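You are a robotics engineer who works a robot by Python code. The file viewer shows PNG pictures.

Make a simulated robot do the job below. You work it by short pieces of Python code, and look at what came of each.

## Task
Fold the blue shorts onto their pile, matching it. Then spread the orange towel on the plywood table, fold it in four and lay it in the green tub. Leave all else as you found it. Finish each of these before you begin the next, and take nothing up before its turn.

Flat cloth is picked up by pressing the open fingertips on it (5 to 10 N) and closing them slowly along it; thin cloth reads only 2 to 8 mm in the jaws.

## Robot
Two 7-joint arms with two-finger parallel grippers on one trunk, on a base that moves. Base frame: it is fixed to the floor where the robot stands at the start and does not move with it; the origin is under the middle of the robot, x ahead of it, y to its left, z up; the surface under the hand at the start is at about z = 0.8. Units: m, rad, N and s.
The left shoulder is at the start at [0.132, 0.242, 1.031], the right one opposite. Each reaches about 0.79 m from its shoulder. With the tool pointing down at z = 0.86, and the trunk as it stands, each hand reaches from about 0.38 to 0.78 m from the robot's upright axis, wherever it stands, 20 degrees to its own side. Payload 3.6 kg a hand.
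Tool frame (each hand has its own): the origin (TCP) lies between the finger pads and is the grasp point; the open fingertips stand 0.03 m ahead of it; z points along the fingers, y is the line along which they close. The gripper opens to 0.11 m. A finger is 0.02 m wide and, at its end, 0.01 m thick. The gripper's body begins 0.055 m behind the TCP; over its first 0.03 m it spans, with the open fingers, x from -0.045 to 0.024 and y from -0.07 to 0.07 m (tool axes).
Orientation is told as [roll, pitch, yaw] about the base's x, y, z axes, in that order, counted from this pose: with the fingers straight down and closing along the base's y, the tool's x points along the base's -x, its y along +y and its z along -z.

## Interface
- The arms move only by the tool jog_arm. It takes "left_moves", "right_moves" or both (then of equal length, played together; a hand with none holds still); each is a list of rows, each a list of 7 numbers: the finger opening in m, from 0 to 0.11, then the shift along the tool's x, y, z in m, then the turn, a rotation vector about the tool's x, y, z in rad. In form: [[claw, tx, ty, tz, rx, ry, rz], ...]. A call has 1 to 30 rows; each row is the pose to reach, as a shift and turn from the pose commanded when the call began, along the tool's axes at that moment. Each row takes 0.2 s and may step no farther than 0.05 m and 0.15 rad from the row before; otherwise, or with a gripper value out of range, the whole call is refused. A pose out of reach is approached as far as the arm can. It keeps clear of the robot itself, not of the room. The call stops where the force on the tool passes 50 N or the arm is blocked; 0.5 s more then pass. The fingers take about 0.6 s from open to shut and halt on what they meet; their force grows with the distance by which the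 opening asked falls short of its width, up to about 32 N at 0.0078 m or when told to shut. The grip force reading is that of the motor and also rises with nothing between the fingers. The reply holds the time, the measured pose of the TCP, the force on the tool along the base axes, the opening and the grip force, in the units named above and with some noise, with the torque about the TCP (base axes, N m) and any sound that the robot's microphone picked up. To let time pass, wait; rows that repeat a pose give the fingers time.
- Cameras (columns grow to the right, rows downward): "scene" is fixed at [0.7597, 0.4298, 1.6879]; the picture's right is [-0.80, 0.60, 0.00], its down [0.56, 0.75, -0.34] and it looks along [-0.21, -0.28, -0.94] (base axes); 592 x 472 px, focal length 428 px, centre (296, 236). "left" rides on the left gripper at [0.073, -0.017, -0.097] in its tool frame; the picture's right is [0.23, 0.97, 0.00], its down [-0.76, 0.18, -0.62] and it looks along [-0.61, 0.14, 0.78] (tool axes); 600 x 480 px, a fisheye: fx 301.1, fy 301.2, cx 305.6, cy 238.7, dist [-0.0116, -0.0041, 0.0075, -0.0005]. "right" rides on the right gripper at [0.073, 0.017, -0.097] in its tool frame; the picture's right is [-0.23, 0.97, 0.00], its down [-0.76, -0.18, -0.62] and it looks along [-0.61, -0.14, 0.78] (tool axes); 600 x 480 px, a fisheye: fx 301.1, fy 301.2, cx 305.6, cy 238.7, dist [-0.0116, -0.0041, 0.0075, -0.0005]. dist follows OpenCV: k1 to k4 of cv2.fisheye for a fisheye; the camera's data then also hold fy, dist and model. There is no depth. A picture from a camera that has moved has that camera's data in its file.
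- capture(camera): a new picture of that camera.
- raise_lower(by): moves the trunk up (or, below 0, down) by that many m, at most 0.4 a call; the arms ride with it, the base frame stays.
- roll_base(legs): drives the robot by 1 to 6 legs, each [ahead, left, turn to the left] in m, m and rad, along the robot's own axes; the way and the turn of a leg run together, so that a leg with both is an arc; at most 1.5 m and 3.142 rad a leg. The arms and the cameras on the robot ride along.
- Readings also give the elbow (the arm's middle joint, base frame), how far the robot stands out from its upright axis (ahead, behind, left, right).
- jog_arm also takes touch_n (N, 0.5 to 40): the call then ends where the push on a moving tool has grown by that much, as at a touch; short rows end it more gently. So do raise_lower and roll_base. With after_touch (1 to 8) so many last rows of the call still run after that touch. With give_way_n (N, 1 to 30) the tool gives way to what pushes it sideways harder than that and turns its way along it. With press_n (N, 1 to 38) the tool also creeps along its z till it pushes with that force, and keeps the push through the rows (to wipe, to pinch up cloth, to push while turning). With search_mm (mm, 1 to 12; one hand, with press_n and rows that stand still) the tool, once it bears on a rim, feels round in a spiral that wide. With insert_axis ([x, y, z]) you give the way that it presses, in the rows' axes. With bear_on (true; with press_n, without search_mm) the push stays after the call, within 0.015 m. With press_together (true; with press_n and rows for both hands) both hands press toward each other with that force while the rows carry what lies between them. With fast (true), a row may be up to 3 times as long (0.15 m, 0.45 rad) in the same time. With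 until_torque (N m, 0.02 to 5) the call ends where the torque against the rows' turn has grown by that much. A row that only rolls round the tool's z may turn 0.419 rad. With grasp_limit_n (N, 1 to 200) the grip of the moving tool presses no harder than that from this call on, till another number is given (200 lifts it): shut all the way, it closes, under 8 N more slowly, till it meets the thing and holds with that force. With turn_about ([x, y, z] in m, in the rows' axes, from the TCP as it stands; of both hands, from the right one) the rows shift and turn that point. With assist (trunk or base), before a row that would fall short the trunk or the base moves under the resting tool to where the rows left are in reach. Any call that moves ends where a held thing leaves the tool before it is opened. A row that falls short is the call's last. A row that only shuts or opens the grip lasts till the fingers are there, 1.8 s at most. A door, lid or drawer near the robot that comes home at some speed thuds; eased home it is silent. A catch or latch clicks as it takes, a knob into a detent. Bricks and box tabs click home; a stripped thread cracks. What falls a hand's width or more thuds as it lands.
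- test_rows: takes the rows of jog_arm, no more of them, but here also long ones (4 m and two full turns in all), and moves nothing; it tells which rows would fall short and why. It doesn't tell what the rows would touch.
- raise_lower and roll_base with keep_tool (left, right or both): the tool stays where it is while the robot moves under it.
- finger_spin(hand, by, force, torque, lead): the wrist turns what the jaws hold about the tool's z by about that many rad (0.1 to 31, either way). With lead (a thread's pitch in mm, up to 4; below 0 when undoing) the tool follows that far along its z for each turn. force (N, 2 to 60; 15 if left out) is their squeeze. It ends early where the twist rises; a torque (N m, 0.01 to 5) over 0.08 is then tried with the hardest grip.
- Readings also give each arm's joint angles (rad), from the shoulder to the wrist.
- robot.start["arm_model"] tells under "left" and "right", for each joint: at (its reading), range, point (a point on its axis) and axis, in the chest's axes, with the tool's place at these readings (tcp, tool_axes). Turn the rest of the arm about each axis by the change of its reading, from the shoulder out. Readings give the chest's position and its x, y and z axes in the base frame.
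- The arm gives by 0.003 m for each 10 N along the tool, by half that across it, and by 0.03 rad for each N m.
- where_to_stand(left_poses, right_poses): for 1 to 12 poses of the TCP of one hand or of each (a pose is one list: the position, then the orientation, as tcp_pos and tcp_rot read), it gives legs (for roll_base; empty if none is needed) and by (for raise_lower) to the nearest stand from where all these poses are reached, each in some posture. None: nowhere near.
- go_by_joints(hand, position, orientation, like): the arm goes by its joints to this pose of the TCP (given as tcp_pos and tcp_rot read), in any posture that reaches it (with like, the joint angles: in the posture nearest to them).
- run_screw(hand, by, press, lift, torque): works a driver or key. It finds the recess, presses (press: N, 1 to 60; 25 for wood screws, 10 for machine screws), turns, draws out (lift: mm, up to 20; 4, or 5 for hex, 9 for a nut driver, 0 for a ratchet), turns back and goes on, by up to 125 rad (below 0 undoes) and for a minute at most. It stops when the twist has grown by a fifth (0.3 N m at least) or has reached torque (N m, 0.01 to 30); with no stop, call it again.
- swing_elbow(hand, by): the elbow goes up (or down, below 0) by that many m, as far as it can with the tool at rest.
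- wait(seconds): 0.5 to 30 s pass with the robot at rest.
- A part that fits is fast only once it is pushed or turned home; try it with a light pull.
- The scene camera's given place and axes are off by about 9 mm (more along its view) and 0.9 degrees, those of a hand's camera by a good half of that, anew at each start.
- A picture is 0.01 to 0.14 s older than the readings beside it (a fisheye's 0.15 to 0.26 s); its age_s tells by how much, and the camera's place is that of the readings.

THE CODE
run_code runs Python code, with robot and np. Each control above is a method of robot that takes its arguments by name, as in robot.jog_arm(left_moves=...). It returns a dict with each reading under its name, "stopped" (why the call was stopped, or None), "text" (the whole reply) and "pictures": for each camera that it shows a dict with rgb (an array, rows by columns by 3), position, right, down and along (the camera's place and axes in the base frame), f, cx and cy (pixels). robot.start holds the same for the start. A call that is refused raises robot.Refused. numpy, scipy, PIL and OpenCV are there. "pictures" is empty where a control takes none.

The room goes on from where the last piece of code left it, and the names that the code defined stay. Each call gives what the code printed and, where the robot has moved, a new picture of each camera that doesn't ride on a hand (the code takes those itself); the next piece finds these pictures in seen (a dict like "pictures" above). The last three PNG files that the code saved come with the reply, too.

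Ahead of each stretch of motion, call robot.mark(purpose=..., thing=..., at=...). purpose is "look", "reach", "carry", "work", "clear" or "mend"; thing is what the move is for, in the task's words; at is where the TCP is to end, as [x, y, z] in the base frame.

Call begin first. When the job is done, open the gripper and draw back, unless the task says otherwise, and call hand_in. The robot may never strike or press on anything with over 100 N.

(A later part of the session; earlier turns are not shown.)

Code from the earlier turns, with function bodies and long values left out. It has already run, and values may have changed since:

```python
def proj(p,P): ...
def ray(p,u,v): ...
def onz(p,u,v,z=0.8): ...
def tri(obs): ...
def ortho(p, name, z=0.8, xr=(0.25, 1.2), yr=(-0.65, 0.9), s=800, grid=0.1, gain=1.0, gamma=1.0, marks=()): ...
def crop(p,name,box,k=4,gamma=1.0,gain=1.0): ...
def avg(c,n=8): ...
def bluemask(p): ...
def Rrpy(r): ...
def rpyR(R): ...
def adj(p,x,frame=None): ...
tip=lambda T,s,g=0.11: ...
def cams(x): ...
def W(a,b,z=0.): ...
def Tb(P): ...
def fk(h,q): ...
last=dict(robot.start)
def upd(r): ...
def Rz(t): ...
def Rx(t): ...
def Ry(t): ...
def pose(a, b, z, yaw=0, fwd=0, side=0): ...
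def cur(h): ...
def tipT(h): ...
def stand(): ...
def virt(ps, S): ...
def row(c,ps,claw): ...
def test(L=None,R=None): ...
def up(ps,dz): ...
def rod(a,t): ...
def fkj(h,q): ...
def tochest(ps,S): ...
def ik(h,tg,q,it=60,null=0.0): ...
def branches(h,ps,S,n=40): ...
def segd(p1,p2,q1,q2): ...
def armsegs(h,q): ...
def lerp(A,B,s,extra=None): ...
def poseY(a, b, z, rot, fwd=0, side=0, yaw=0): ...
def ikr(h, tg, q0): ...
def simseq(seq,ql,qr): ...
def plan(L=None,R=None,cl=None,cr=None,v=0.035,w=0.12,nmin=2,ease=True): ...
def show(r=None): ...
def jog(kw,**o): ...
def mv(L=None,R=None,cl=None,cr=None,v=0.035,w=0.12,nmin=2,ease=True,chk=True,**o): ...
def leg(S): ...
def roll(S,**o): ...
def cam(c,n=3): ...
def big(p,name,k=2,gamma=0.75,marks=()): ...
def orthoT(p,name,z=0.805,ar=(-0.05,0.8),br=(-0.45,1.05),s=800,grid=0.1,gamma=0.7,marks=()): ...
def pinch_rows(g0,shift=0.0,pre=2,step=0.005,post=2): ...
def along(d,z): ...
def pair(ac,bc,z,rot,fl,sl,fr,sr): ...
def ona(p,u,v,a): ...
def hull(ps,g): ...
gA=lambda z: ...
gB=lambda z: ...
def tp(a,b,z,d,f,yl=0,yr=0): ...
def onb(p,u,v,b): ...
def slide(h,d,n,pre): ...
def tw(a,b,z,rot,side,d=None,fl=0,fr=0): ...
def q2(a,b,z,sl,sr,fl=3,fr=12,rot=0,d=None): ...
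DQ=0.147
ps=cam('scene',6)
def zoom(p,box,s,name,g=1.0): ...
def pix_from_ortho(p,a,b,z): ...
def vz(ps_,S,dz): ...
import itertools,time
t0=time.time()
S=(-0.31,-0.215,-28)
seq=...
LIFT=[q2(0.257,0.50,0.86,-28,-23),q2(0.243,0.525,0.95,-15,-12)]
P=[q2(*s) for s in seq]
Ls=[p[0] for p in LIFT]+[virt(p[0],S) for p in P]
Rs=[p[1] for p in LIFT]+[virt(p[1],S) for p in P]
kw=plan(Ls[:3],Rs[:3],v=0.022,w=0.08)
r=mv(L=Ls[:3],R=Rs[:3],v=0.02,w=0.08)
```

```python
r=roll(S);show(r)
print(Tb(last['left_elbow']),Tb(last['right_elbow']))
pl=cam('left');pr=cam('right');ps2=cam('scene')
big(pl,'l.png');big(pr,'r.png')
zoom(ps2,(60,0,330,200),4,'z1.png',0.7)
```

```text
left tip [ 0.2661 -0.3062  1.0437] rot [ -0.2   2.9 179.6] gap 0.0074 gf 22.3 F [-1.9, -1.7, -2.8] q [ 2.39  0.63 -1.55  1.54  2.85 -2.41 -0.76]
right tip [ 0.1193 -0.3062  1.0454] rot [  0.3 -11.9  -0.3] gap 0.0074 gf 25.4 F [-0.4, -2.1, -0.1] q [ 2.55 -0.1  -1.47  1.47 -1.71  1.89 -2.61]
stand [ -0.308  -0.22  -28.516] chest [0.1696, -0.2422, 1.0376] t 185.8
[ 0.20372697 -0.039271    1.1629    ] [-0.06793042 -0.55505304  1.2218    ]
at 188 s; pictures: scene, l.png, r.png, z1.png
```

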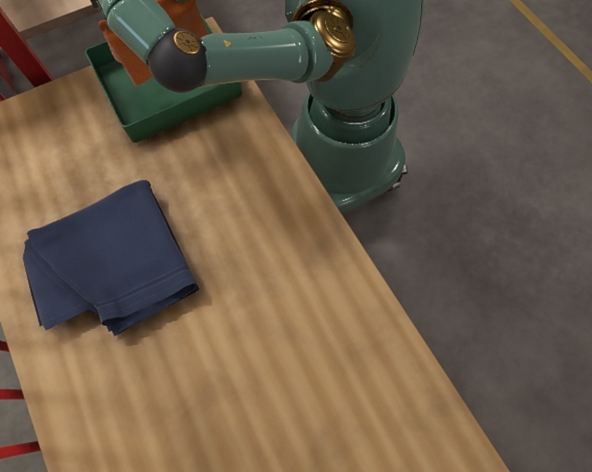

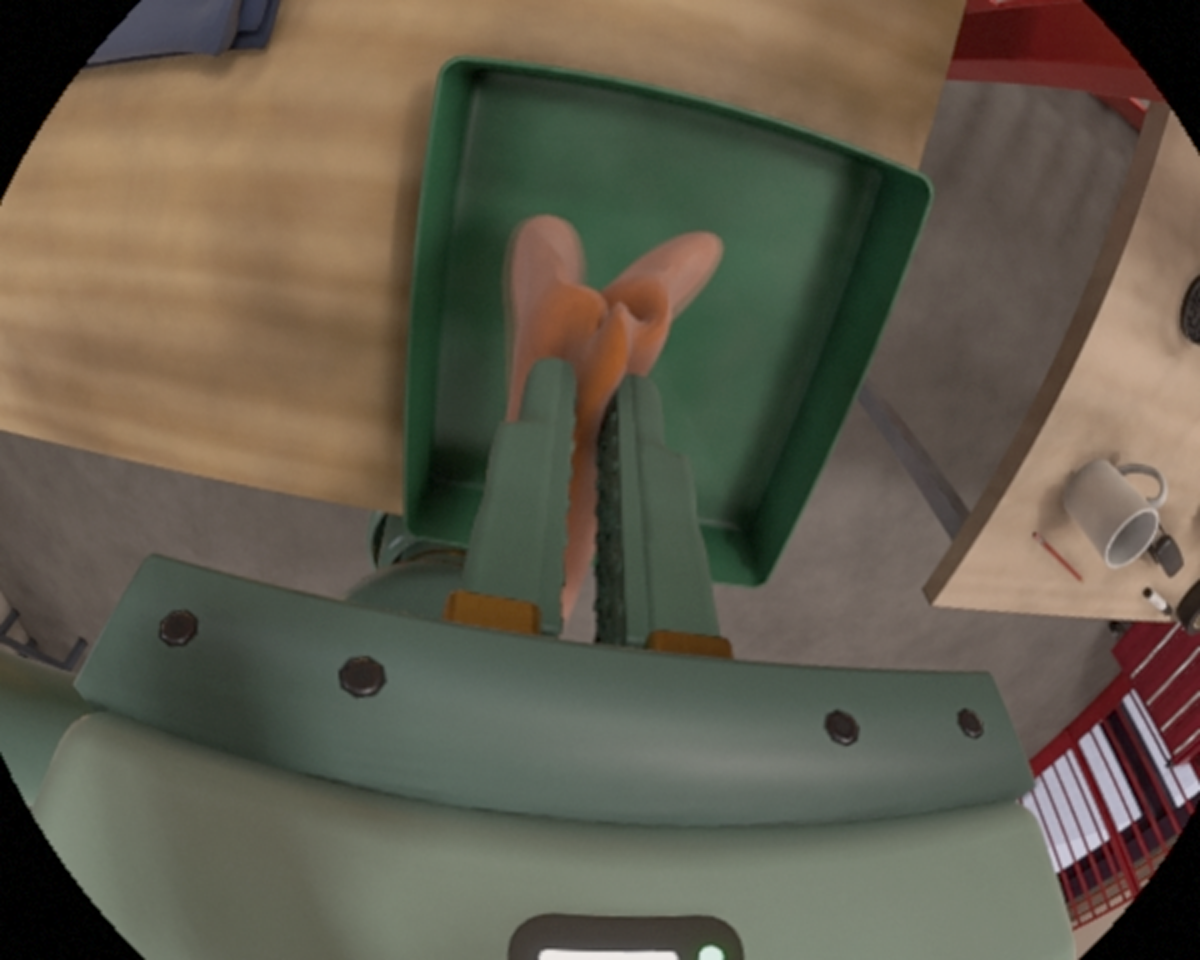

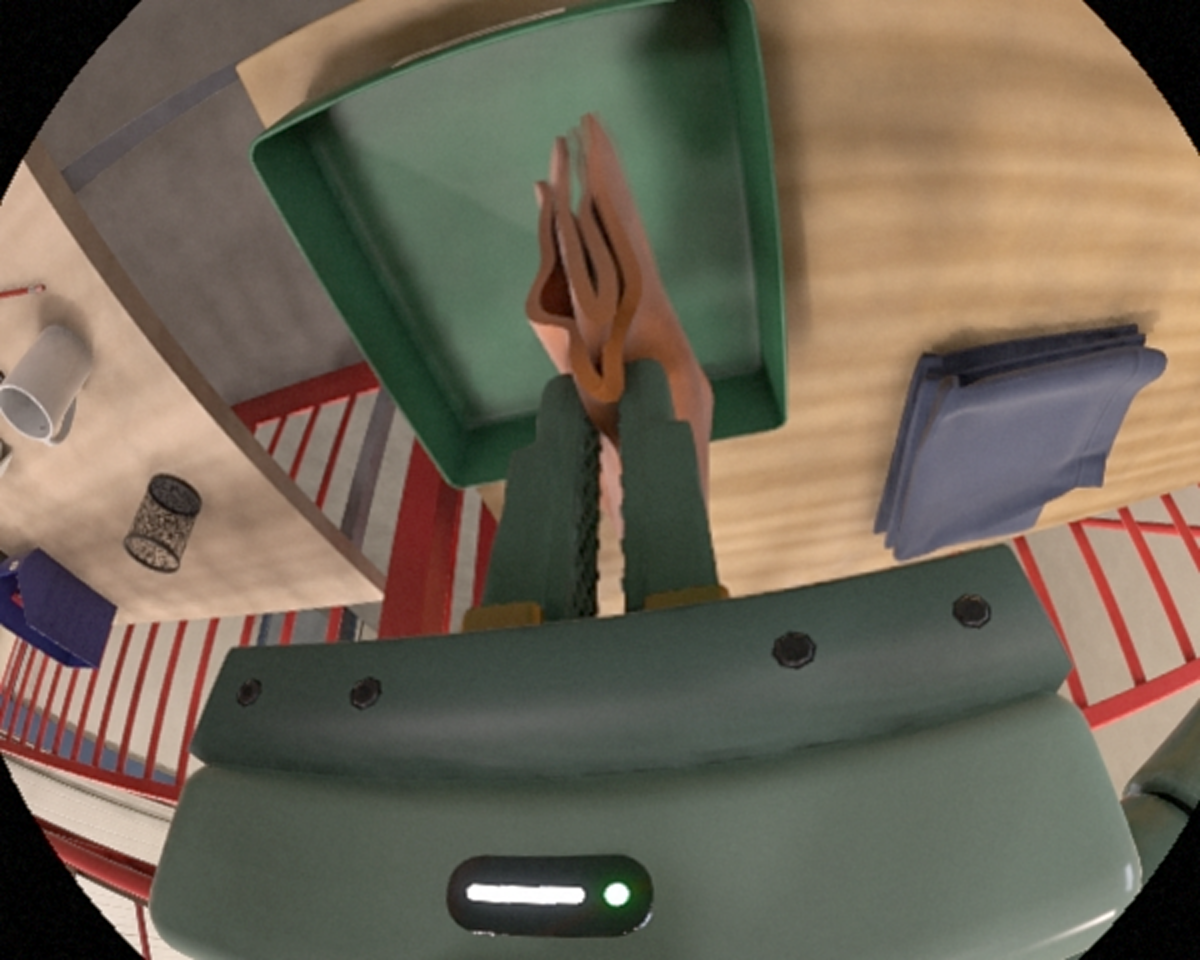

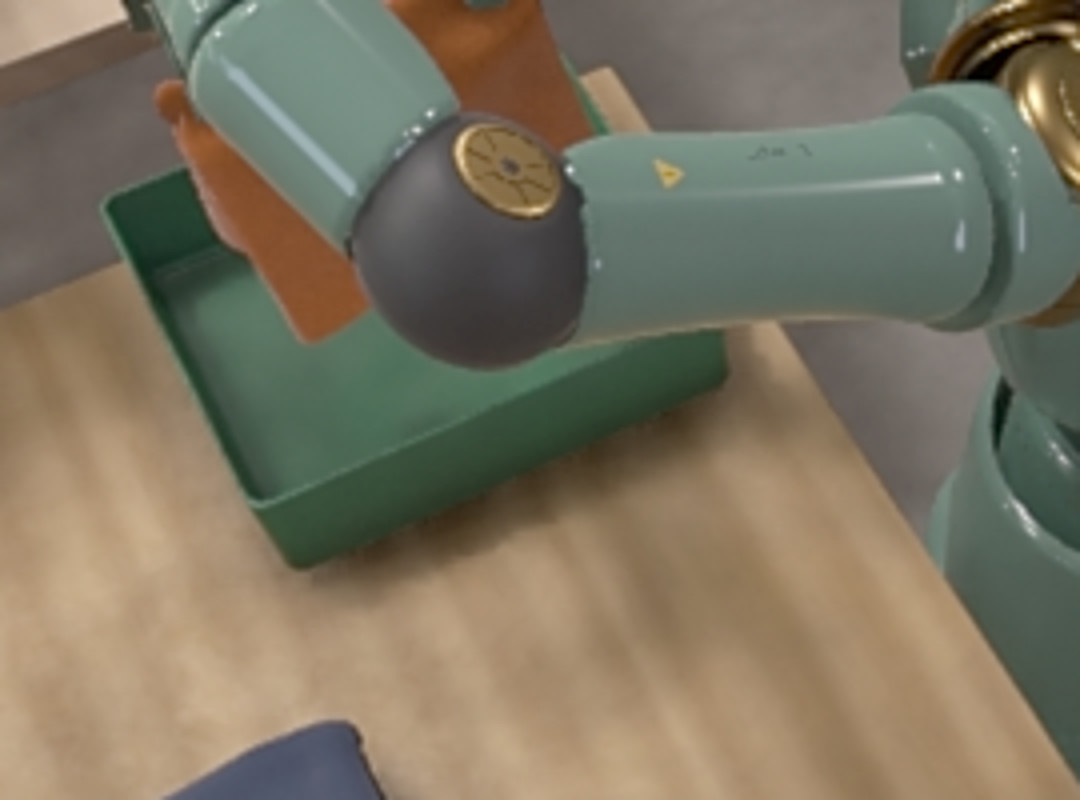

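```python
pl=cam('left',4);pr=cam('right',4)
for nm,l,r_,s_ in (('far-left',(446,63),(785,424),(70+325/6,758/6)),('far-right',(931,181),(456,486),(70+97/6,305/6)),('near-right',(761,583),(254,149),(70+750/6,46/6))):
    X,e=tri([(pl,l[0]/2,l[1]/2),(pr,r_[0]/2,r_[1]/2)]);X2,e2=tri([(pl,l[0]/2,l[1]/2),(pr,r_[0]/2,r_[1]/2),(ps,s_[0],s_[1])])
    print(nm,Tb(X).round(3),e,Tb(X2).round(3))
for nm,l,r_ in (('floor far-right',(882,170),(466,430)),('floor near-right',(750,530),(303,143)),('floor far-left',(474,74),(765,373))):
    X,e=tri([(pl,l[0]/2,l[1]/2),(pr,r_[0]/2,r_[1]/2)]);print(nm,Tb(X).round(3),e)
orthoT(pl,'o1.png',z=0.868,ar=(0.0,0.4),br=(-0.54,-0.16),s=2000,grid=0.05,gamma=0.6)
orthoT(pr,'o2.png',z=0.868,ar=(0.0,0.4),br=(-0.54,-0.16),s=2000,grid=0.05,gamma=0.6)
for px in ((545/2,218/2),(716/2,240/2)):
    print([Tb(onz(pl,px[0],px[1],z)).round(3) for z in (0.90,0.915)])
```

```text
far-left [ 0.346 -0.216  0.861] [array([1.6, 0.2]), array([1.1, 0. ])] [ 0.341 -0.219  0.868]
far-right [ 0.353 -0.479  0.854] [array([-0.4, -0.3]), array([-0.3,  0.2])] [ 0.346 -0.475  0.861]
near-right [ 0.053 -0.476  0.862] [array([-1.2, -0.7]), array([-1.7,  1. ])] [ 0.052 -0.476  0.862]
floor far-right [ 0.35  -0.476  0.795] [array([-0.4, -0.2]), array([-0.3,  0.2])]
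floor near-right [ 0.069 -0.469  0.821] [array([-1.1, -0.5]), array([-1.4,  0.7])]
floor far-left [ 0.343 -0.219  0.806] [array([0.9, 0.1]), array([ 0.6, -0. ])]
[array([ 0.28 , -0.281,  0.9  ]), array([ 0.283, -0.281,  0.915])]
[array([ 0.288, -0.358,  0.9  ]), array([ 0.29 , -0.355,  0.915])]
at 188 s; pictures: o1.png, o2.png
```

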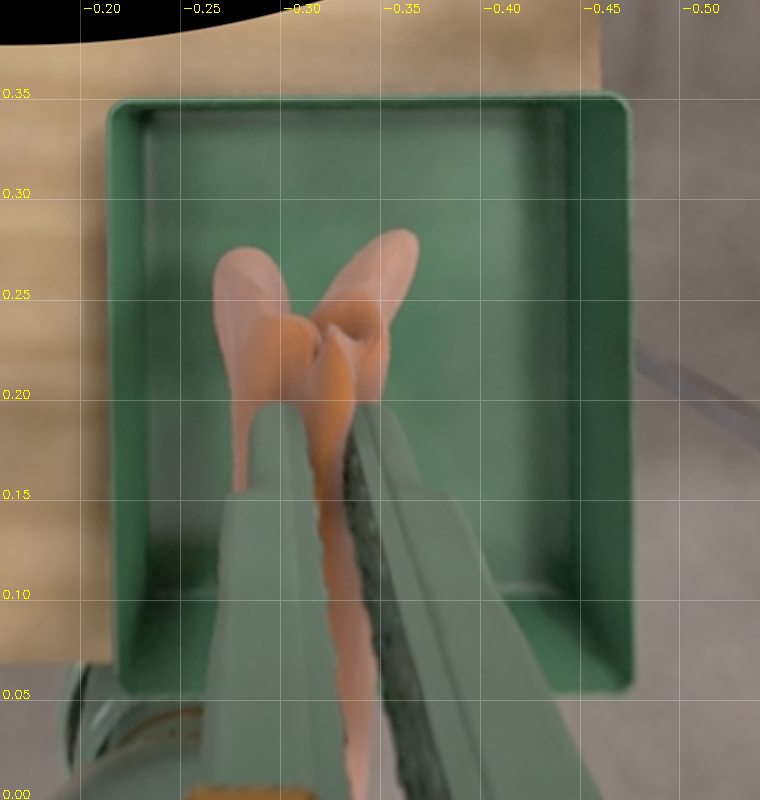

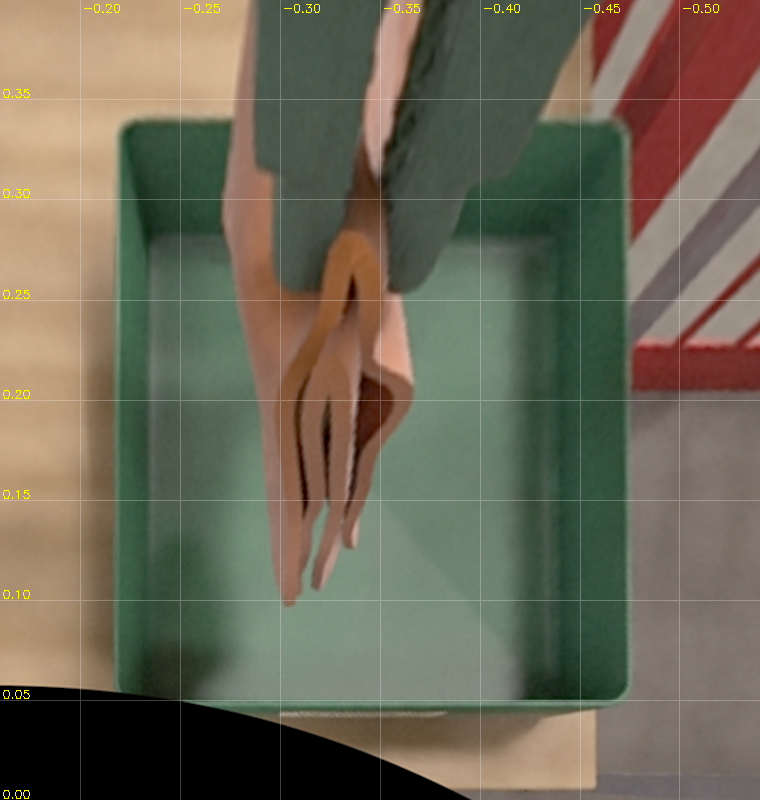

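```python
seq=[(0.198,-0.288,0.985,12,10),(0.2,-0.262,0.957,30,24),(0.2,-0.298,0.934,32,26),(0.2,-0.345,0.90,30,26),(0.2,-0.39,0.856,27,25),(0.2,-0.412,0.828,25,24)]
P=[q2(*s) for s in seq]
kw=plan([p[0] for p in P],[p[1] for p in P],v=0.017,w=0.07);print(len(kw['left_moves']),robot.test_rows(**kw)['text'])
W2=[q2(0.2,-0.418,0.85,22,21),q2(0.2,-0.425,0.93,12,12),q2(0.19,-0.41,1.0,3,3)]
print(test([p[0] for p in P+W2],[p[1] for p in P+W2]))
```

```text
22 left hand would fall short: row 8, 9, 10, 11, 12, 13 (row 8: joint 5 at its end (1 is at the shoulder); short by 0.004 m and 0.035 rad; another posture of the arm reaches the last pose; with assist the robot looks for a place from which the rows are in reach)
left hand would fall short: row 2, 3 (row 2: joint 5 at its end (1 is at the shoulder); short by 0.008 m and 0.07 rad; another posture of the arm reaches the last pose; with assist the robot looks for a place from which the rows are in reach)
at 188 s; pictures: scene
```

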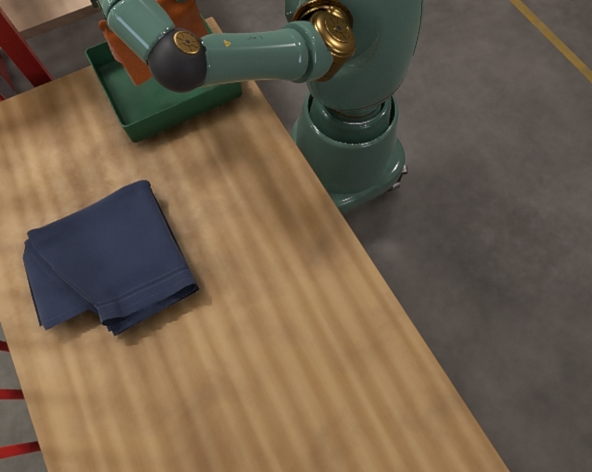

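```python
for t1,t2,t3,fl in ((26,27,27,3),(25,25,26,3),(28,30,30,7),(28,30,30,-1),(30,32,30,9)):
    seq=[(0.198,-0.288,0.985,11,10),(0.2,-0.262,0.957,t1,22),(0.2,-0.298,0.934,t2,25),(0.2,-0.345,0.90,t3,25),(0.2,-0.39,0.856,26,25),(0.2,-0.412,0.828,25,24)]
    fls=[3+(fl-3)*0.4,fl,fl,3+(fl-3)*0.7,3+(fl-3)*0.3,3]
    P=[q2(*s,fl=f) for s,f in zip(seq,fls)]
    kw=plan([p[0] for p in P],[p[1] for p in P],v=0.017,w=0.07);print((t1,t2,t3,fl),len(kw['left_moves']),robot.test_rows(**kw)['text'][:150])
```

```text
(26, 27, 27, 3) 21 every row is in reach
(25, 25, 26, 3) 21 every row is in reach
(28, 30, 30, 7) 22 every row is in reach
(28, 30, 30, -1) 22 left hand would fall short: row 7, 8, 9, 10, 11, 12, 13, 14, 15 (row 7: joint 5 at its end (1 is at the shoulder); short by 0.003 m and 0.052 rad; ano
(30, 32, 30, 9) 22 every row is in reach
at 188 s; pictures: scene
```

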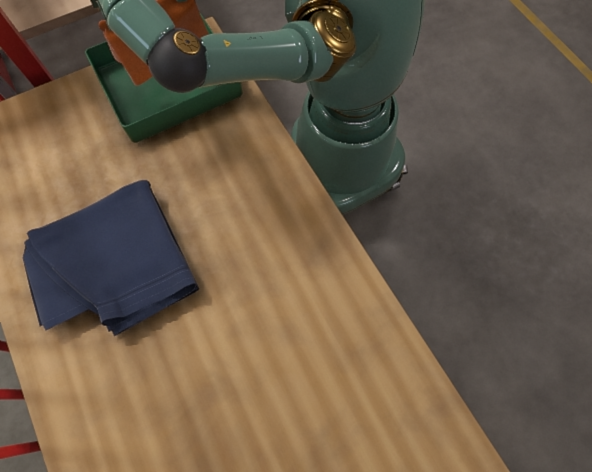

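```python
seq=[(0.198,-0.288,0.985,11,10),(0.2,-0.262,0.957,28,22),(0.2,-0.298,0.934,30,25),(0.2,-0.345,0.90,30,25),(0.2,-0.39,0.856,26,25),(0.2,-0.412,0.828,25,24)]
fls=[4.6,7,7,5.8,4.2,3]
P=[q2(*s,fl=f) for s,f in zip(seq,fls)]
robot.mark(purpose='carry',thing='orange towel',at=[float(x) for x in P[-1][0][0]])
r=mv(L=[p[0] for p in P[:2]],R=[p[1] for p in P[:2]],v=0.017,w=0.07);show(r)
pl=cam('left',4);pr=cam('right',4)
big(pl,'l.png');big(pr,'r.png')
```

```text
left joints allow a turn about the tool's z of: [2.269, -4.363]|right joints allow a turn about the tool's z of: [5.76, -0.698]
left tip [ 0.2735 -0.261   0.9572] rot [-28.2   6.2 176.7] gap 0.0074 gf 21.7 F [-1.6, -1.7, -2.9] q [ 2.48  0.48 -2.02  1.62  2.83 -2.41 -0.79]
right tip [ 0.127  -0.2615  0.9569] rot [ 22.2 -11.2  -4.5] gap 0.0071 gf 24.8 F [-0.9, -1.1, -0.1] q [ 2.15 -0.01 -1.41  1.72 -1.82  1.49 -2.25]
stand [ -0.308  -0.219 -28.516] chest [0.1697, -0.2409, 1.0374] t 190.3
at 191 s; pictures: scene, l.png, r.png
```

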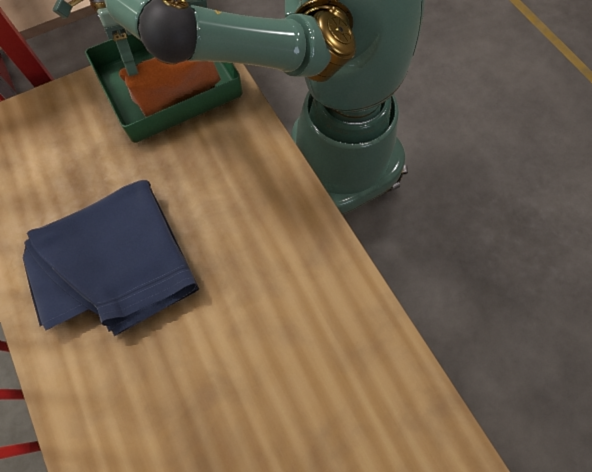

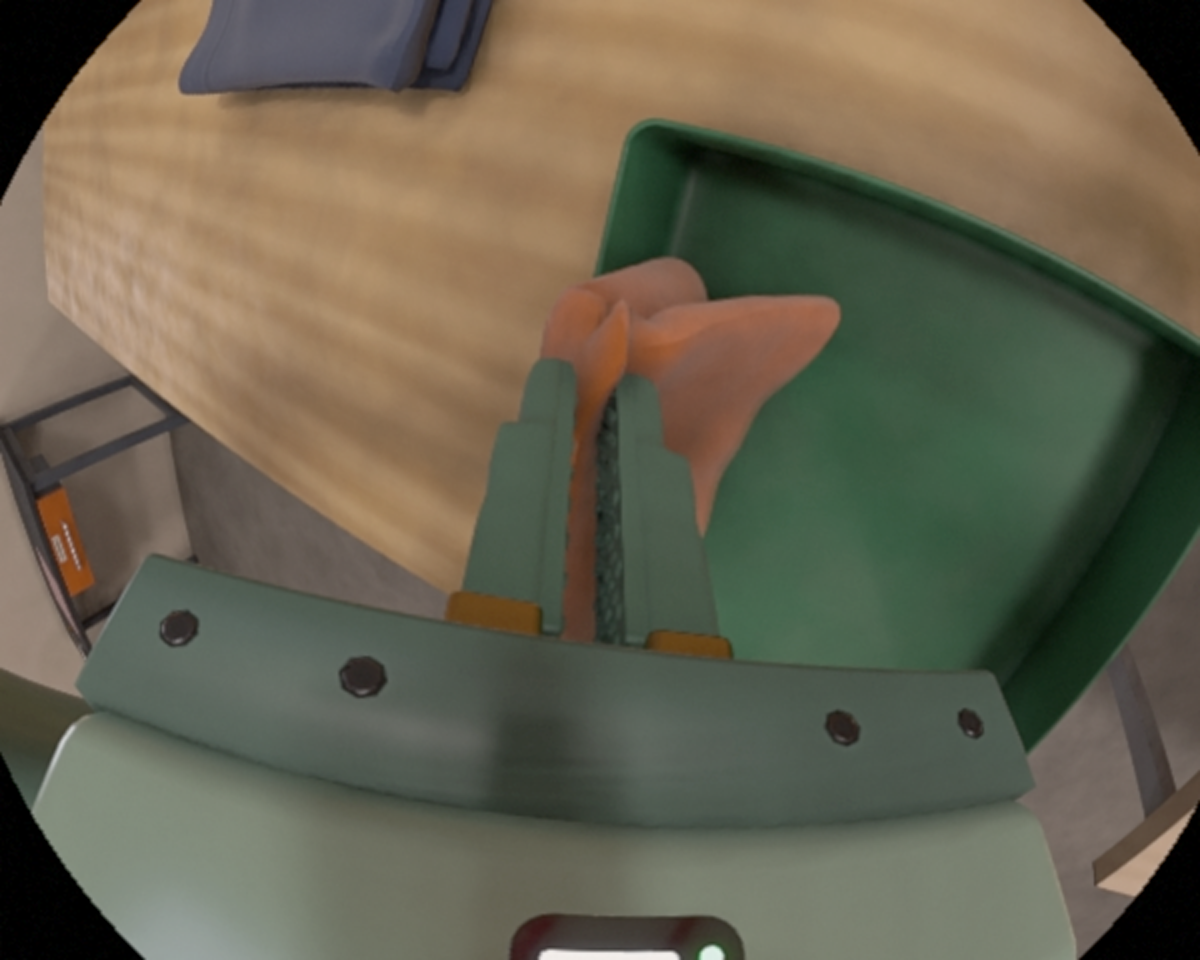

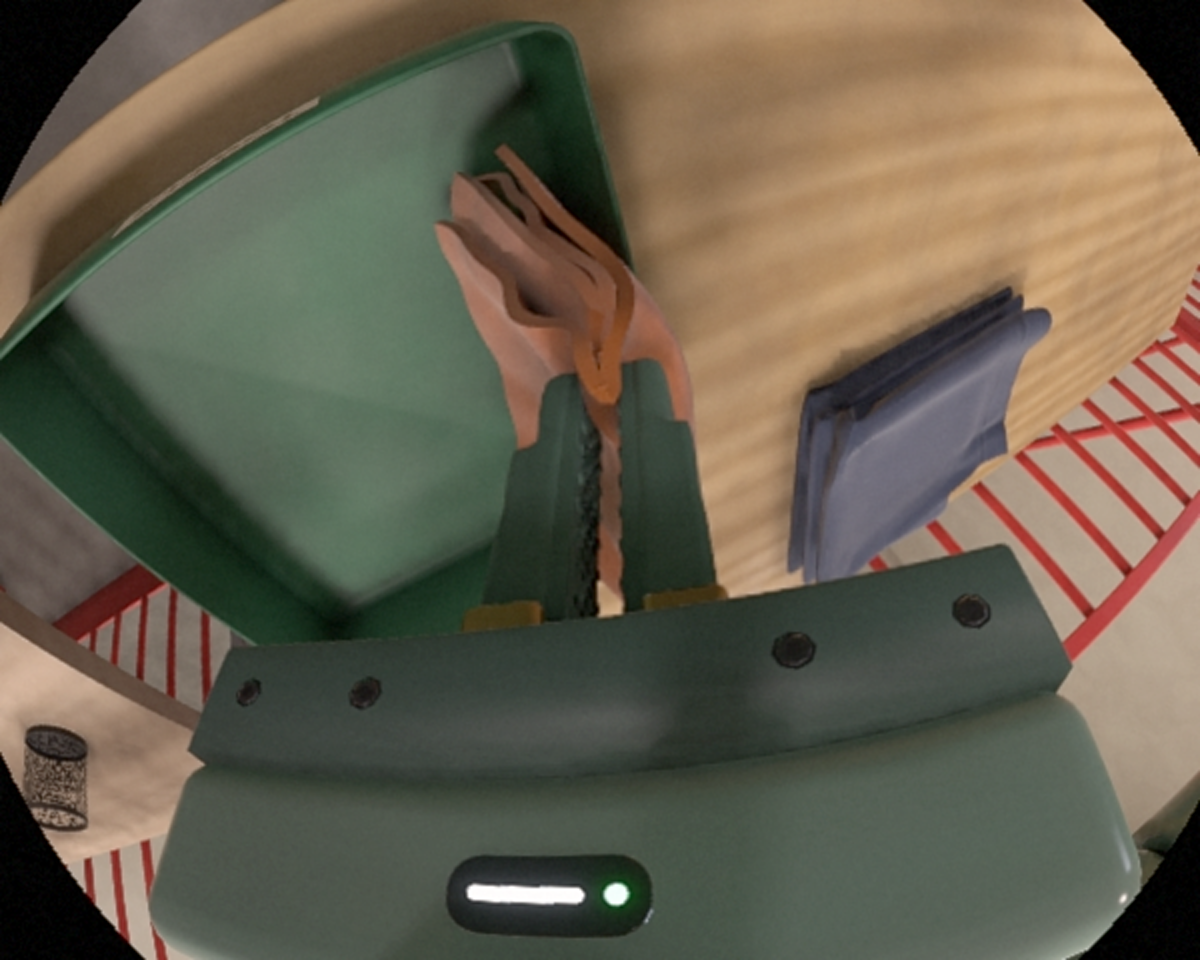

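```python
zoom(pr,(190,50,350,210),6,'z1.png',0.8)
for nm,p_,px in (('L rightflap',pl,(836/2,312/2)),('L leftflap',pl,(690/2,268/2)),('R outer-left',pr,(500/2,148/2)),('R inner-left knee',pr,(508/2,177/2)),('R inner-left tip',pr,(470/2,180/2)),('R inner-right',pr,(458/2,175/2)),('R outer-right',pr,(438/2,224/2))):
    print(nm,[Tb(onz(p_,px[0],px[1],z)).round(3) for z in (0.808,0.825,0.84)])
ps2=cam('scene');zoom(ps2,(80,20,250,150),6,'z2.png',0.7)
```

```text
L rightflap [array([ 0.293, -0.304,  0.808]), array([ 0.295, -0.304,  0.825]), array([ 0.297, -0.305,  0.84 ])]
L leftflap [array([ 0.289, -0.234,  0.808]), array([ 0.292, -0.239,  0.825]), array([ 0.294, -0.243,  0.84 ])]
R outer-left [array([ 0.102, -0.241,  0.808]), array([ 0.097, -0.244,  0.825]), array([ 0.092, -0.247,  0.84 ])]
R inner-left knee [array([ 0.116, -0.242,  0.808]), array([ 0.11 , -0.245,  0.825]), array([ 0.105, -0.248,  0.84 ])]
R inner-left tip [array([ 0.11 , -0.258,  0.808]), array([ 0.105, -0.26 ,  0.825]), array([ 0.1  , -0.262,  0.84 ])]
R inner-right [array([ 0.106, -0.263,  0.808]), array([ 0.101, -0.264,  0.825]), array([ 0.096, -0.265,  0.84 ])]
R outer-right [array([ 0.124, -0.279,  0.808]), array([ 0.117, -0.279,  0.825]), array([ 0.111, -0.28 ,  0.84 ])]
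at 191 s; pictures: z1.png, z2.png
```

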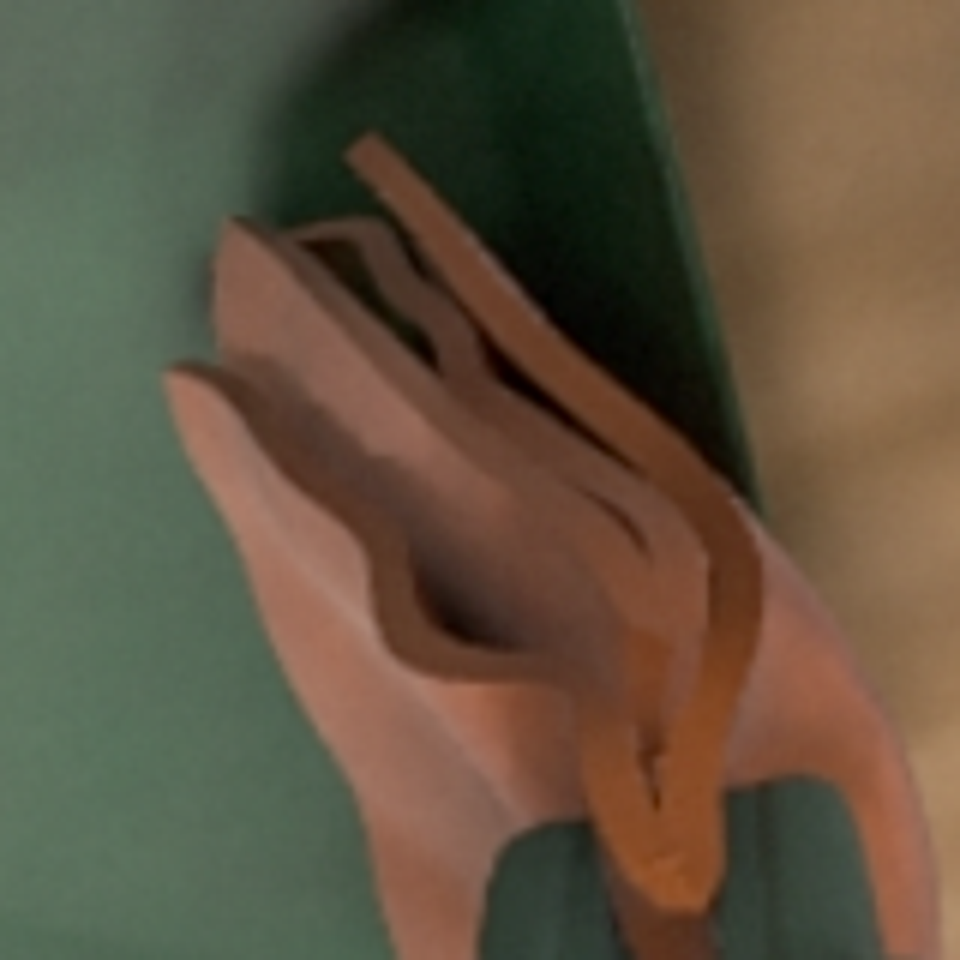

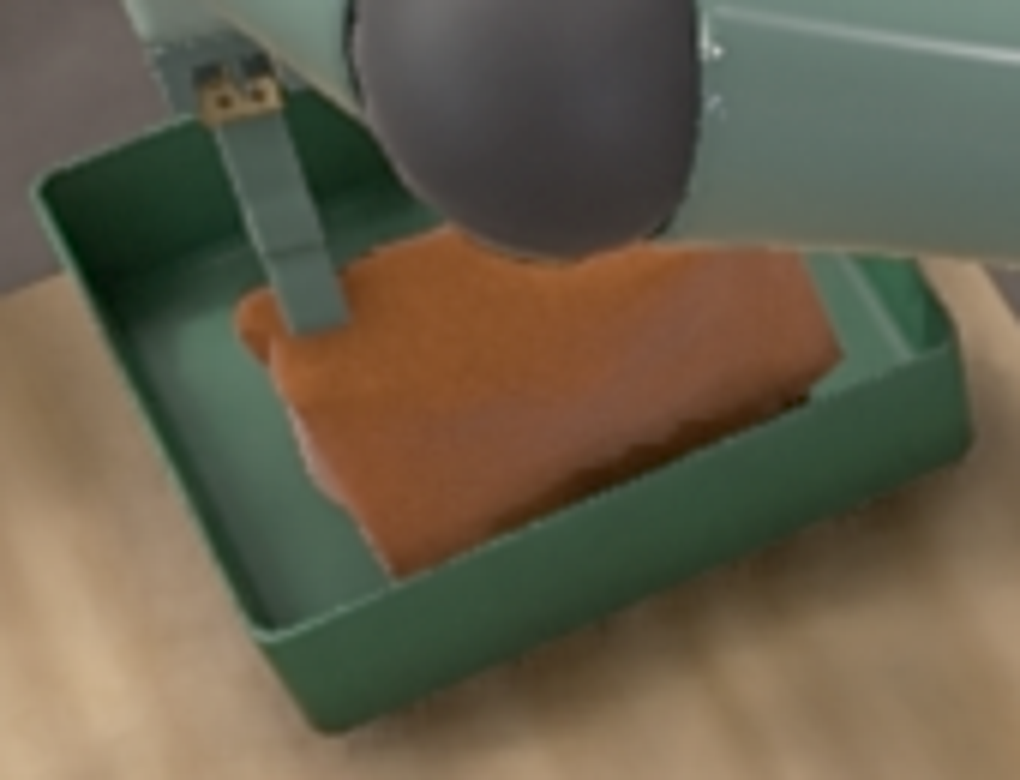

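```python
ps2=cam('scene',6)
X,e=tri([(pr,190+360/6,50+145/6),(ps2,80+843/6,20+355/6)]);print('outer-left',Tb(X).round(3),e)
X,e=tri([(pl,836/2,312/2),(ps2,80+322/6,20+490/6)]);print('far rightflap',Tb(X).round(3),e)
X,e=tri([(pl,690/2,268/2),(ps2,80+400/6,20+580/6)]);print('far leftflap',Tb(X).round(3),e)
zoom(ps2,(170,50,240,110),14,'z2.png',0.6)
zoom(pr,(250,130,350,230),10,'z1.png',0.8)
print(last['right_finger_gap'],last['right_gripper_force'])
```

```text
outer-left [ 0.088 -0.249  0.852] [array([ 0.1, -1.1]), array([-0.3, -0. ])]
far rightflap [ 0.296 -0.304  0.833] [array([-0.1,  0.8]), array([-0.2,  0.1])]
far leftflap [ 0.289 -0.243  0.839] [array([-0.9,  5.7]), array([-1.7,  1.2])]
0.0071 24.8
at 191 s; pictures: z2.png, z1.png
```

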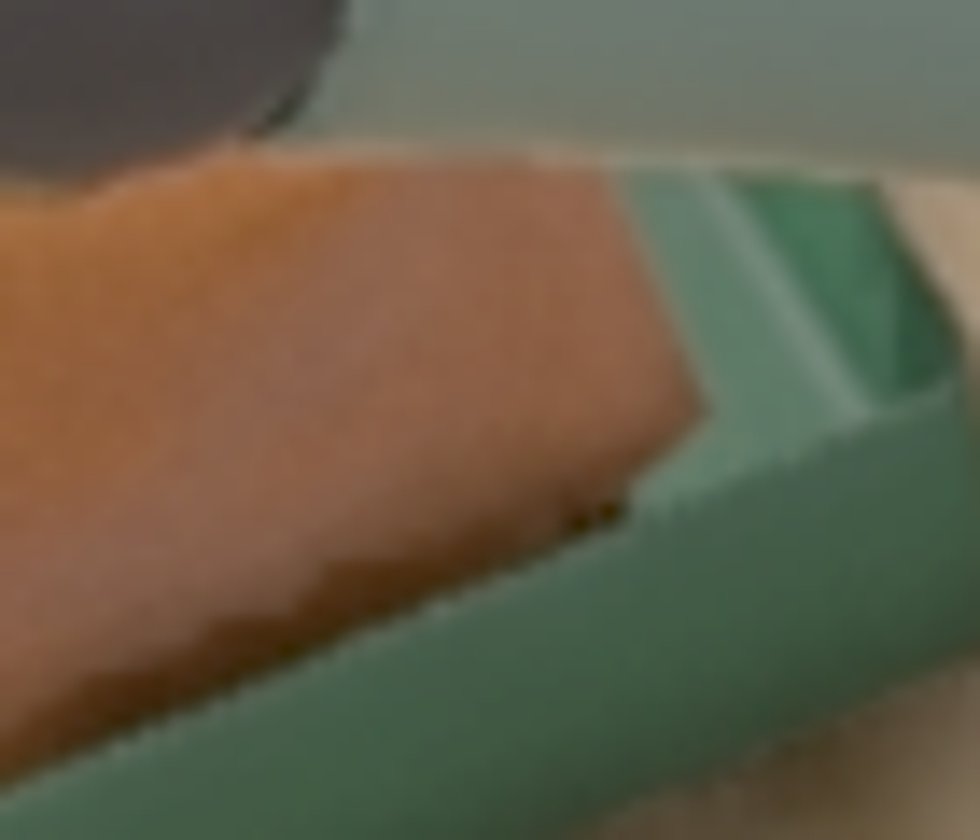

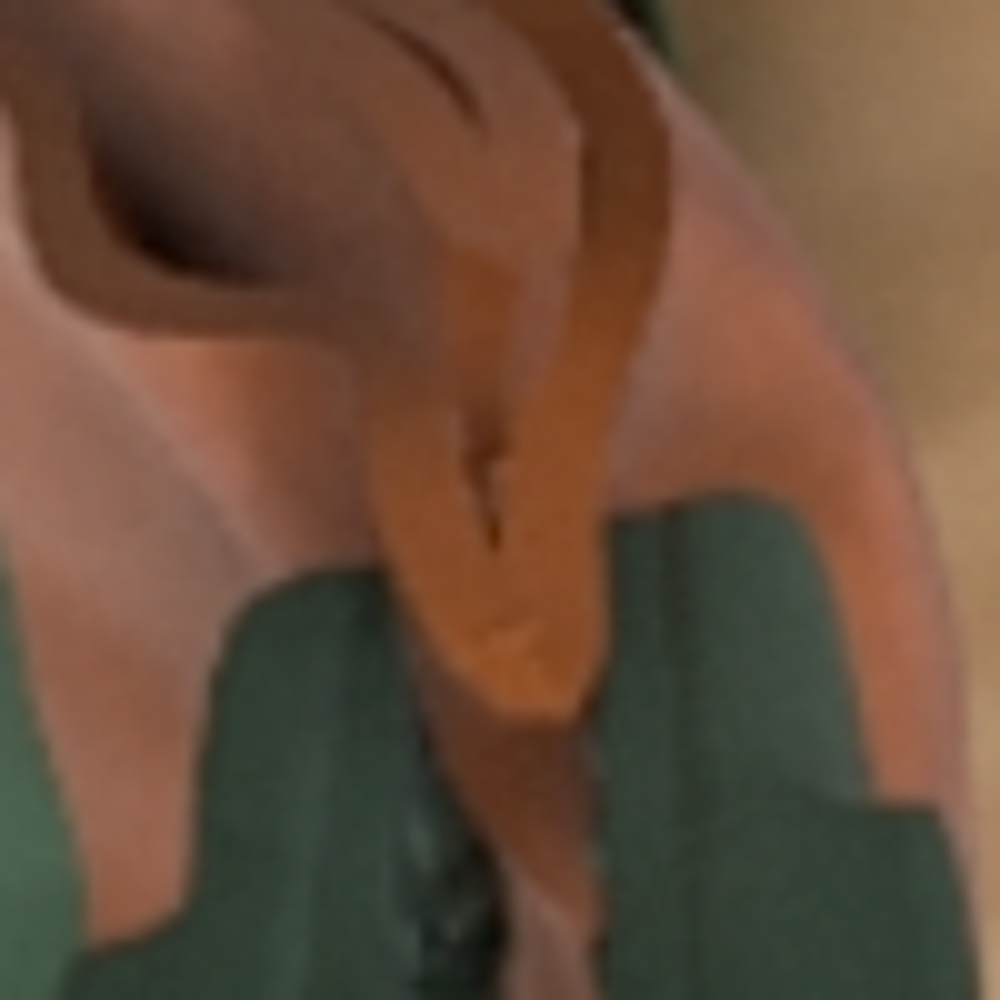

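```python
def q3(a,bl,zl,br,zr,sl,sr,fl=3,fr=12,d=None):
    d=DQ if d is None else d
    da=np.sqrt(d*d-(bl-br)**2-(zl-zr)**2);rot=np.degrees(np.arctan2(bl-br,da))
    return poseY(a+da/2,bl,zl,rot,fl,sl,yaw=-180),poseY(a-da/2,br,zr,rot,fr,sr)
for sl,fl in ((25,7),(22,7),(25,10)):
    seq=[(0.203,-0.243,0.962,-0.247,0.972,sl,22,fl),(0.203,-0.237,0.945,-0.263,0.958,sl,23,fl),(0.203,-0.24,0.930,-0.272,0.934,sl,25,fl),(0.203,-0.30,0.925,-0.31,0.92,sl+3,26,fl),
     (0.202,-0.36,0.897,-0.36,0.893,27,26,6),(0.2,-0.405,0.858,-0.403,0.856,23,23,4),(0.2,-0.428,0.829,-0.426,0.829,18,18,3)]
    P=[q3(*s) for s in seq]
    kw=plan([p[0] for p in P],[p[1] for p in P],v=0.017,w=0.07);print(sl,fl,len(kw['left_moves']),robot.test_rows(**kw)['text'][:170])
```

```text
25 7 20 every row is in reach
22 7 20 every row is in reach
25 10 20 every row is in reach
at 191 s; pictures: scene
```

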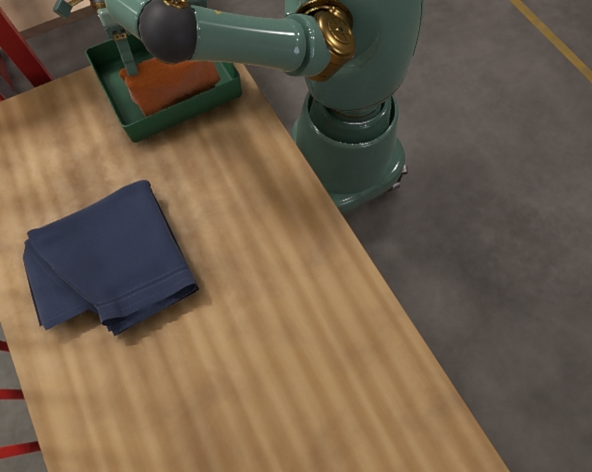

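```python
sl,fl=26,7
seq=[(0.203,-0.243,0.962,-0.247,0.972,sl,22,fl),(0.203,-0.237,0.945,-0.263,0.958,sl,23,fl),(0.203,-0.24,0.931,-0.274,0.937,sl,25,fl),(0.203,-0.30,0.925,-0.31,0.92,sl+3,26,fl),
     (0.202,-0.36,0.897,-0.36,0.893,27,26,6),(0.2,-0.405,0.858,-0.403,0.856,23,23,4),(0.2,-0.428,0.829,-0.426,0.829,18,18,3)]
P=[q3(*s) for s in seq]
robot.mark(purpose='carry',thing='orange towel',at=[float(x) for x in P[-1][0][0]])
r=mv(L=[p[0] for p in P[:3]],R=[p[1] for p in P[:3]],v=0.009,w=0.06);show(r)
pl=cam('left',4);pr=cam('right',4)
big(pl,'l.png');big(pr,'r.png')
ps2=cam('scene',4);zoom(ps2,(80,20,250,150),6,'z2.png',0.7)
```

```text
left joints allow a turn about the tool's z of: [2.443, -4.014]|right joints allow a turn about the tool's z of: [6.109, -0.349]
left tip [ 0.2741 -0.2396  0.9306] rot [ -26.     6.1 -169.6] gap 0.0074 gf 22.4 F [-1.9, -1.7, -2.8] q [ 2.46  0.54 -2.08  1.64  2.81 -2.31 -0.68]
right tip [ 0.131  -0.2737  0.9371] rot [ 25.3 -10.6   8. ] gap 0.0071 gf 25.0 F [-0.7, -1.2, -0.1] q [ 2.06  0.03 -1.42  1.67 -1.72  1.46 -2.58]
stand [ -0.308  -0.219 -28.516] chest [0.1698, -0.241, 1.0374] t 193.4
at 194 s; pictures: scene, l.png, r.png, z2.png
```

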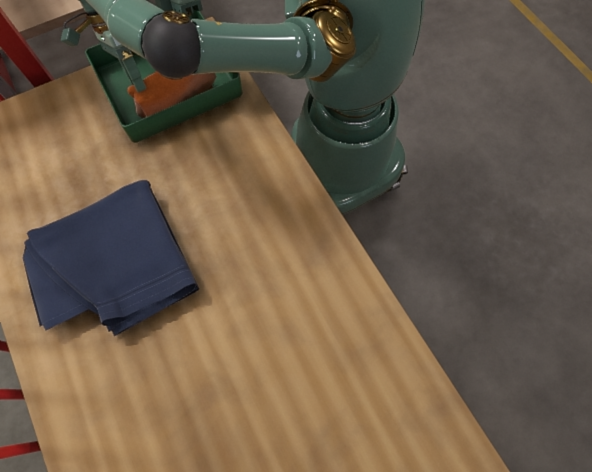

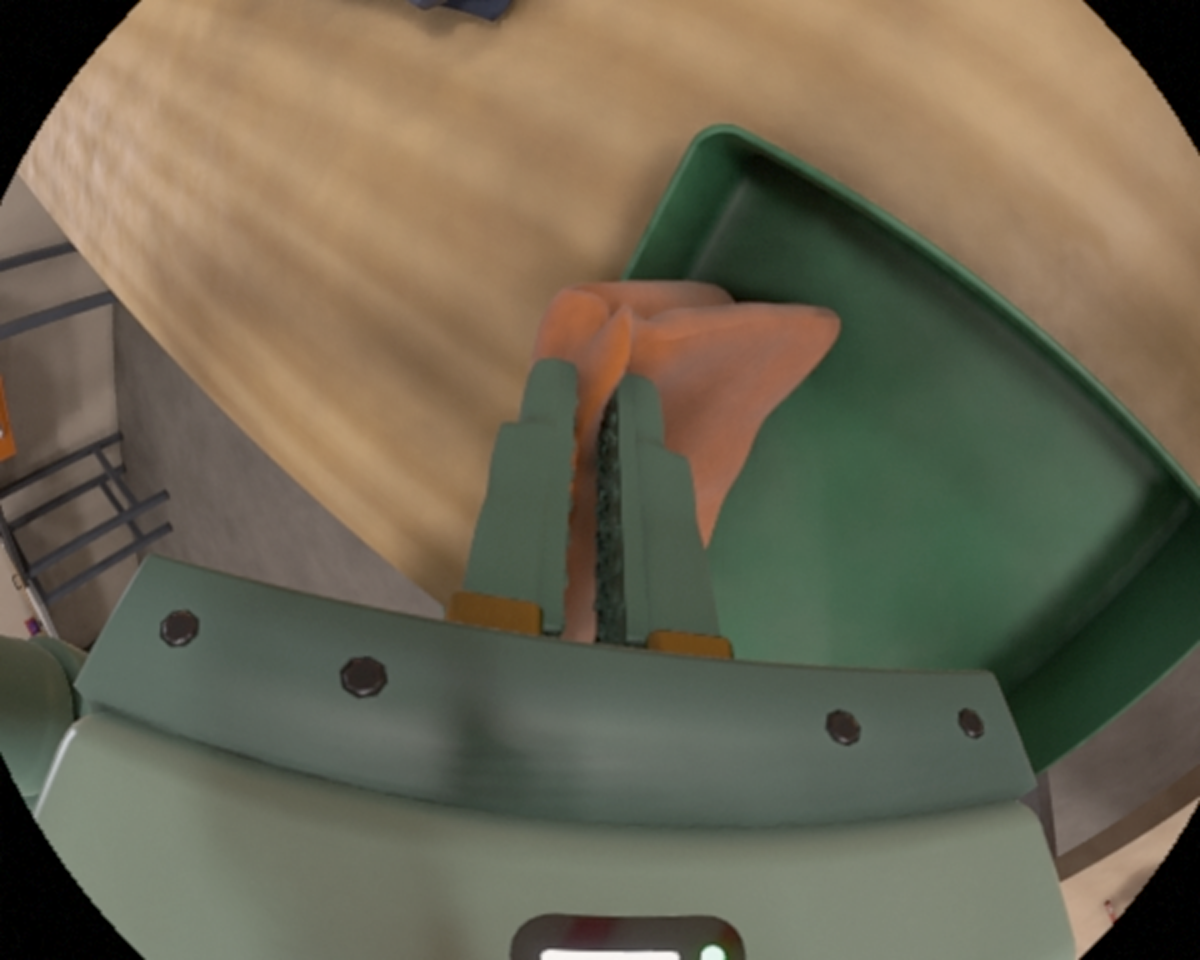

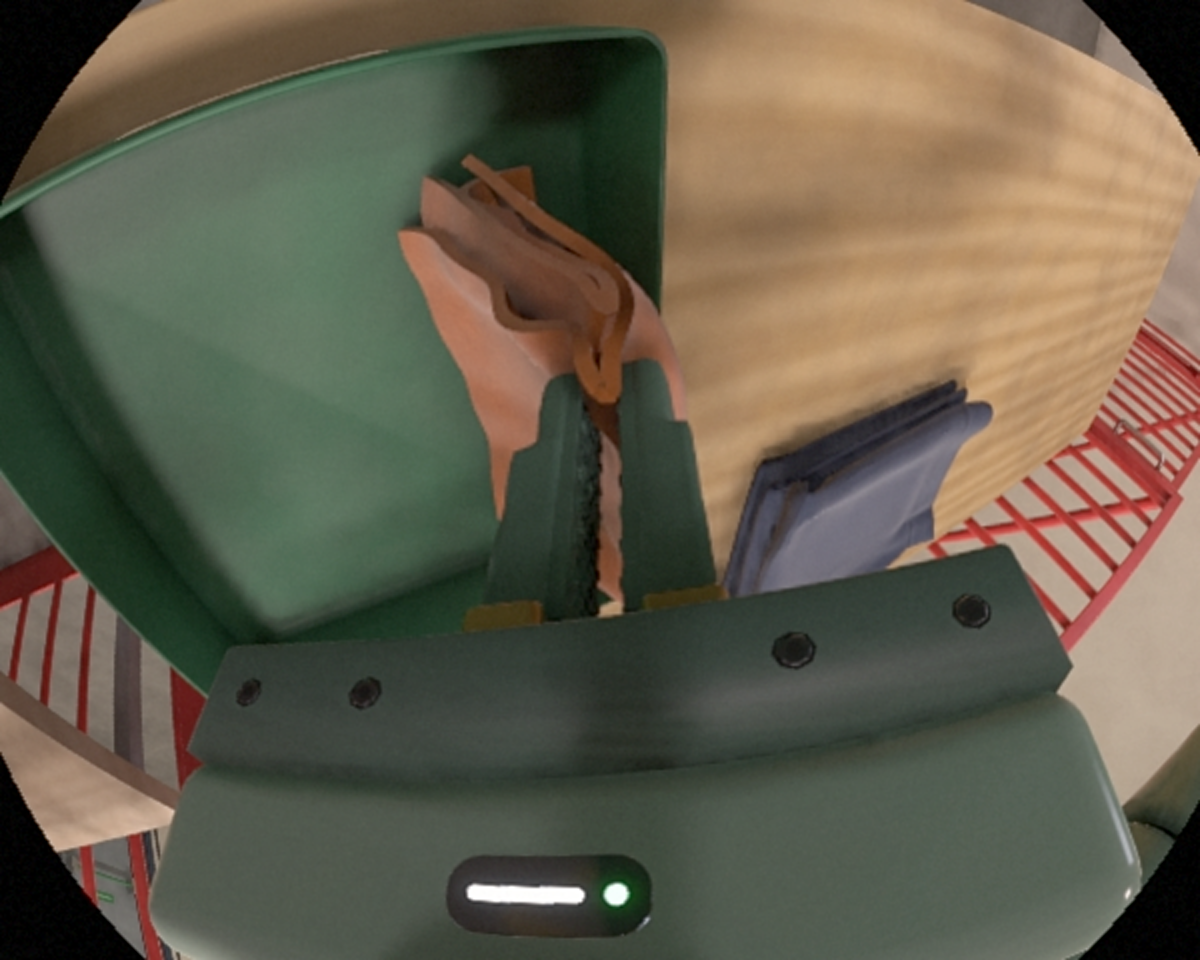

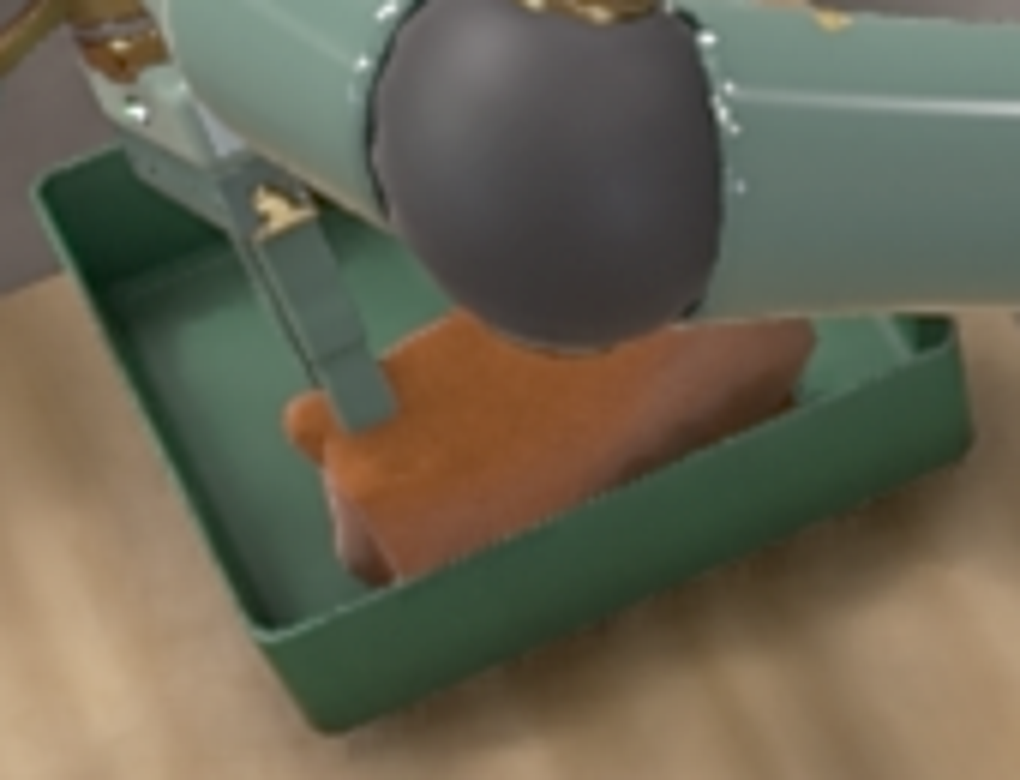

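```python
for nm,p_,px in (('L rightflap',pl,(837/2,322/2)),('R T',pr,(467/2,160/2)),('R S',pr,(528/2,168/2)),('R U',pr,(425/2,178/2)),('R B',pr,(400/2,234/2))):
    print(nm,[Tb(onz(p_,px[0],px[1],z)).round(3) for z in (0.808,0.825)])
seq2=[(0.203,-0.30,0.927,-0.315,0.922,29,26,7),(0.202,-0.36,0.90,-0.362,0.895,27,26,6),(0.2,-0.405,0.86,-0.404,0.857,23,23,4),(0.2,-0.428,0.83,-0.426,0.83,18,18,3)]
P=[q3(*s) for s in seq2]
r=mv(L=[p[0] for p in P],R=[p[1] for p in P],v=0.018,w=0.07);show(r)
pl=cam('left',4);pr=cam('right',4)
big(pl,'l.png');big(pr,'r.png')
ps2=cam('scene',4);zoom(ps2,(80,10,250,150),6,'z2.png',0.7)
```

```text
L rightflap [array([ 0.304, -0.284,  0.808]), array([ 0.307, -0.283,  0.825])]
R T [array([ 0.098, -0.271,  0.808]), array([ 0.094, -0.275,  0.825])]
R S [array([ 0.107, -0.245,  0.808]), array([ 0.102, -0.251,  0.825])]
R U [array([ 0.102, -0.288,  0.808]), array([ 0.097, -0.291,  0.825])]
R B [array([ 0.123, -0.302,  0.808]), array([ 0.117, -0.304,  0.825])]
left joints allow a turn about the tool's z of: [2.443, -4.363]|right joints allow a turn about the tool's z of: [5.934, -0.524]
left tip [ 0.2732 -0.4286  0.83  ] rot [-18.3   3.2 178.3] gap 0.0071 gf 22.2 F [-1.1, -1.4, -2.0] q [ 2.04  0.08 -1.83  1.06  2.47 -2.17 -0.97]
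right tip [ 0.1264 -0.4254  0.8288] rot [ 18.9 -11.5  -4.5] gap 0.0068 gf 23.8 F [-1.2, -1.0, 0.3] q [ 1.93  0.42 -1.62  1.94 -1.95  1.36 -2.45]
stand [ -0.308  -0.219 -28.516] chest [0.1697, -0.2411, 1.0374] t 197.1
at 197 s; pictures: scene, l.png, r.png, z2.png
```

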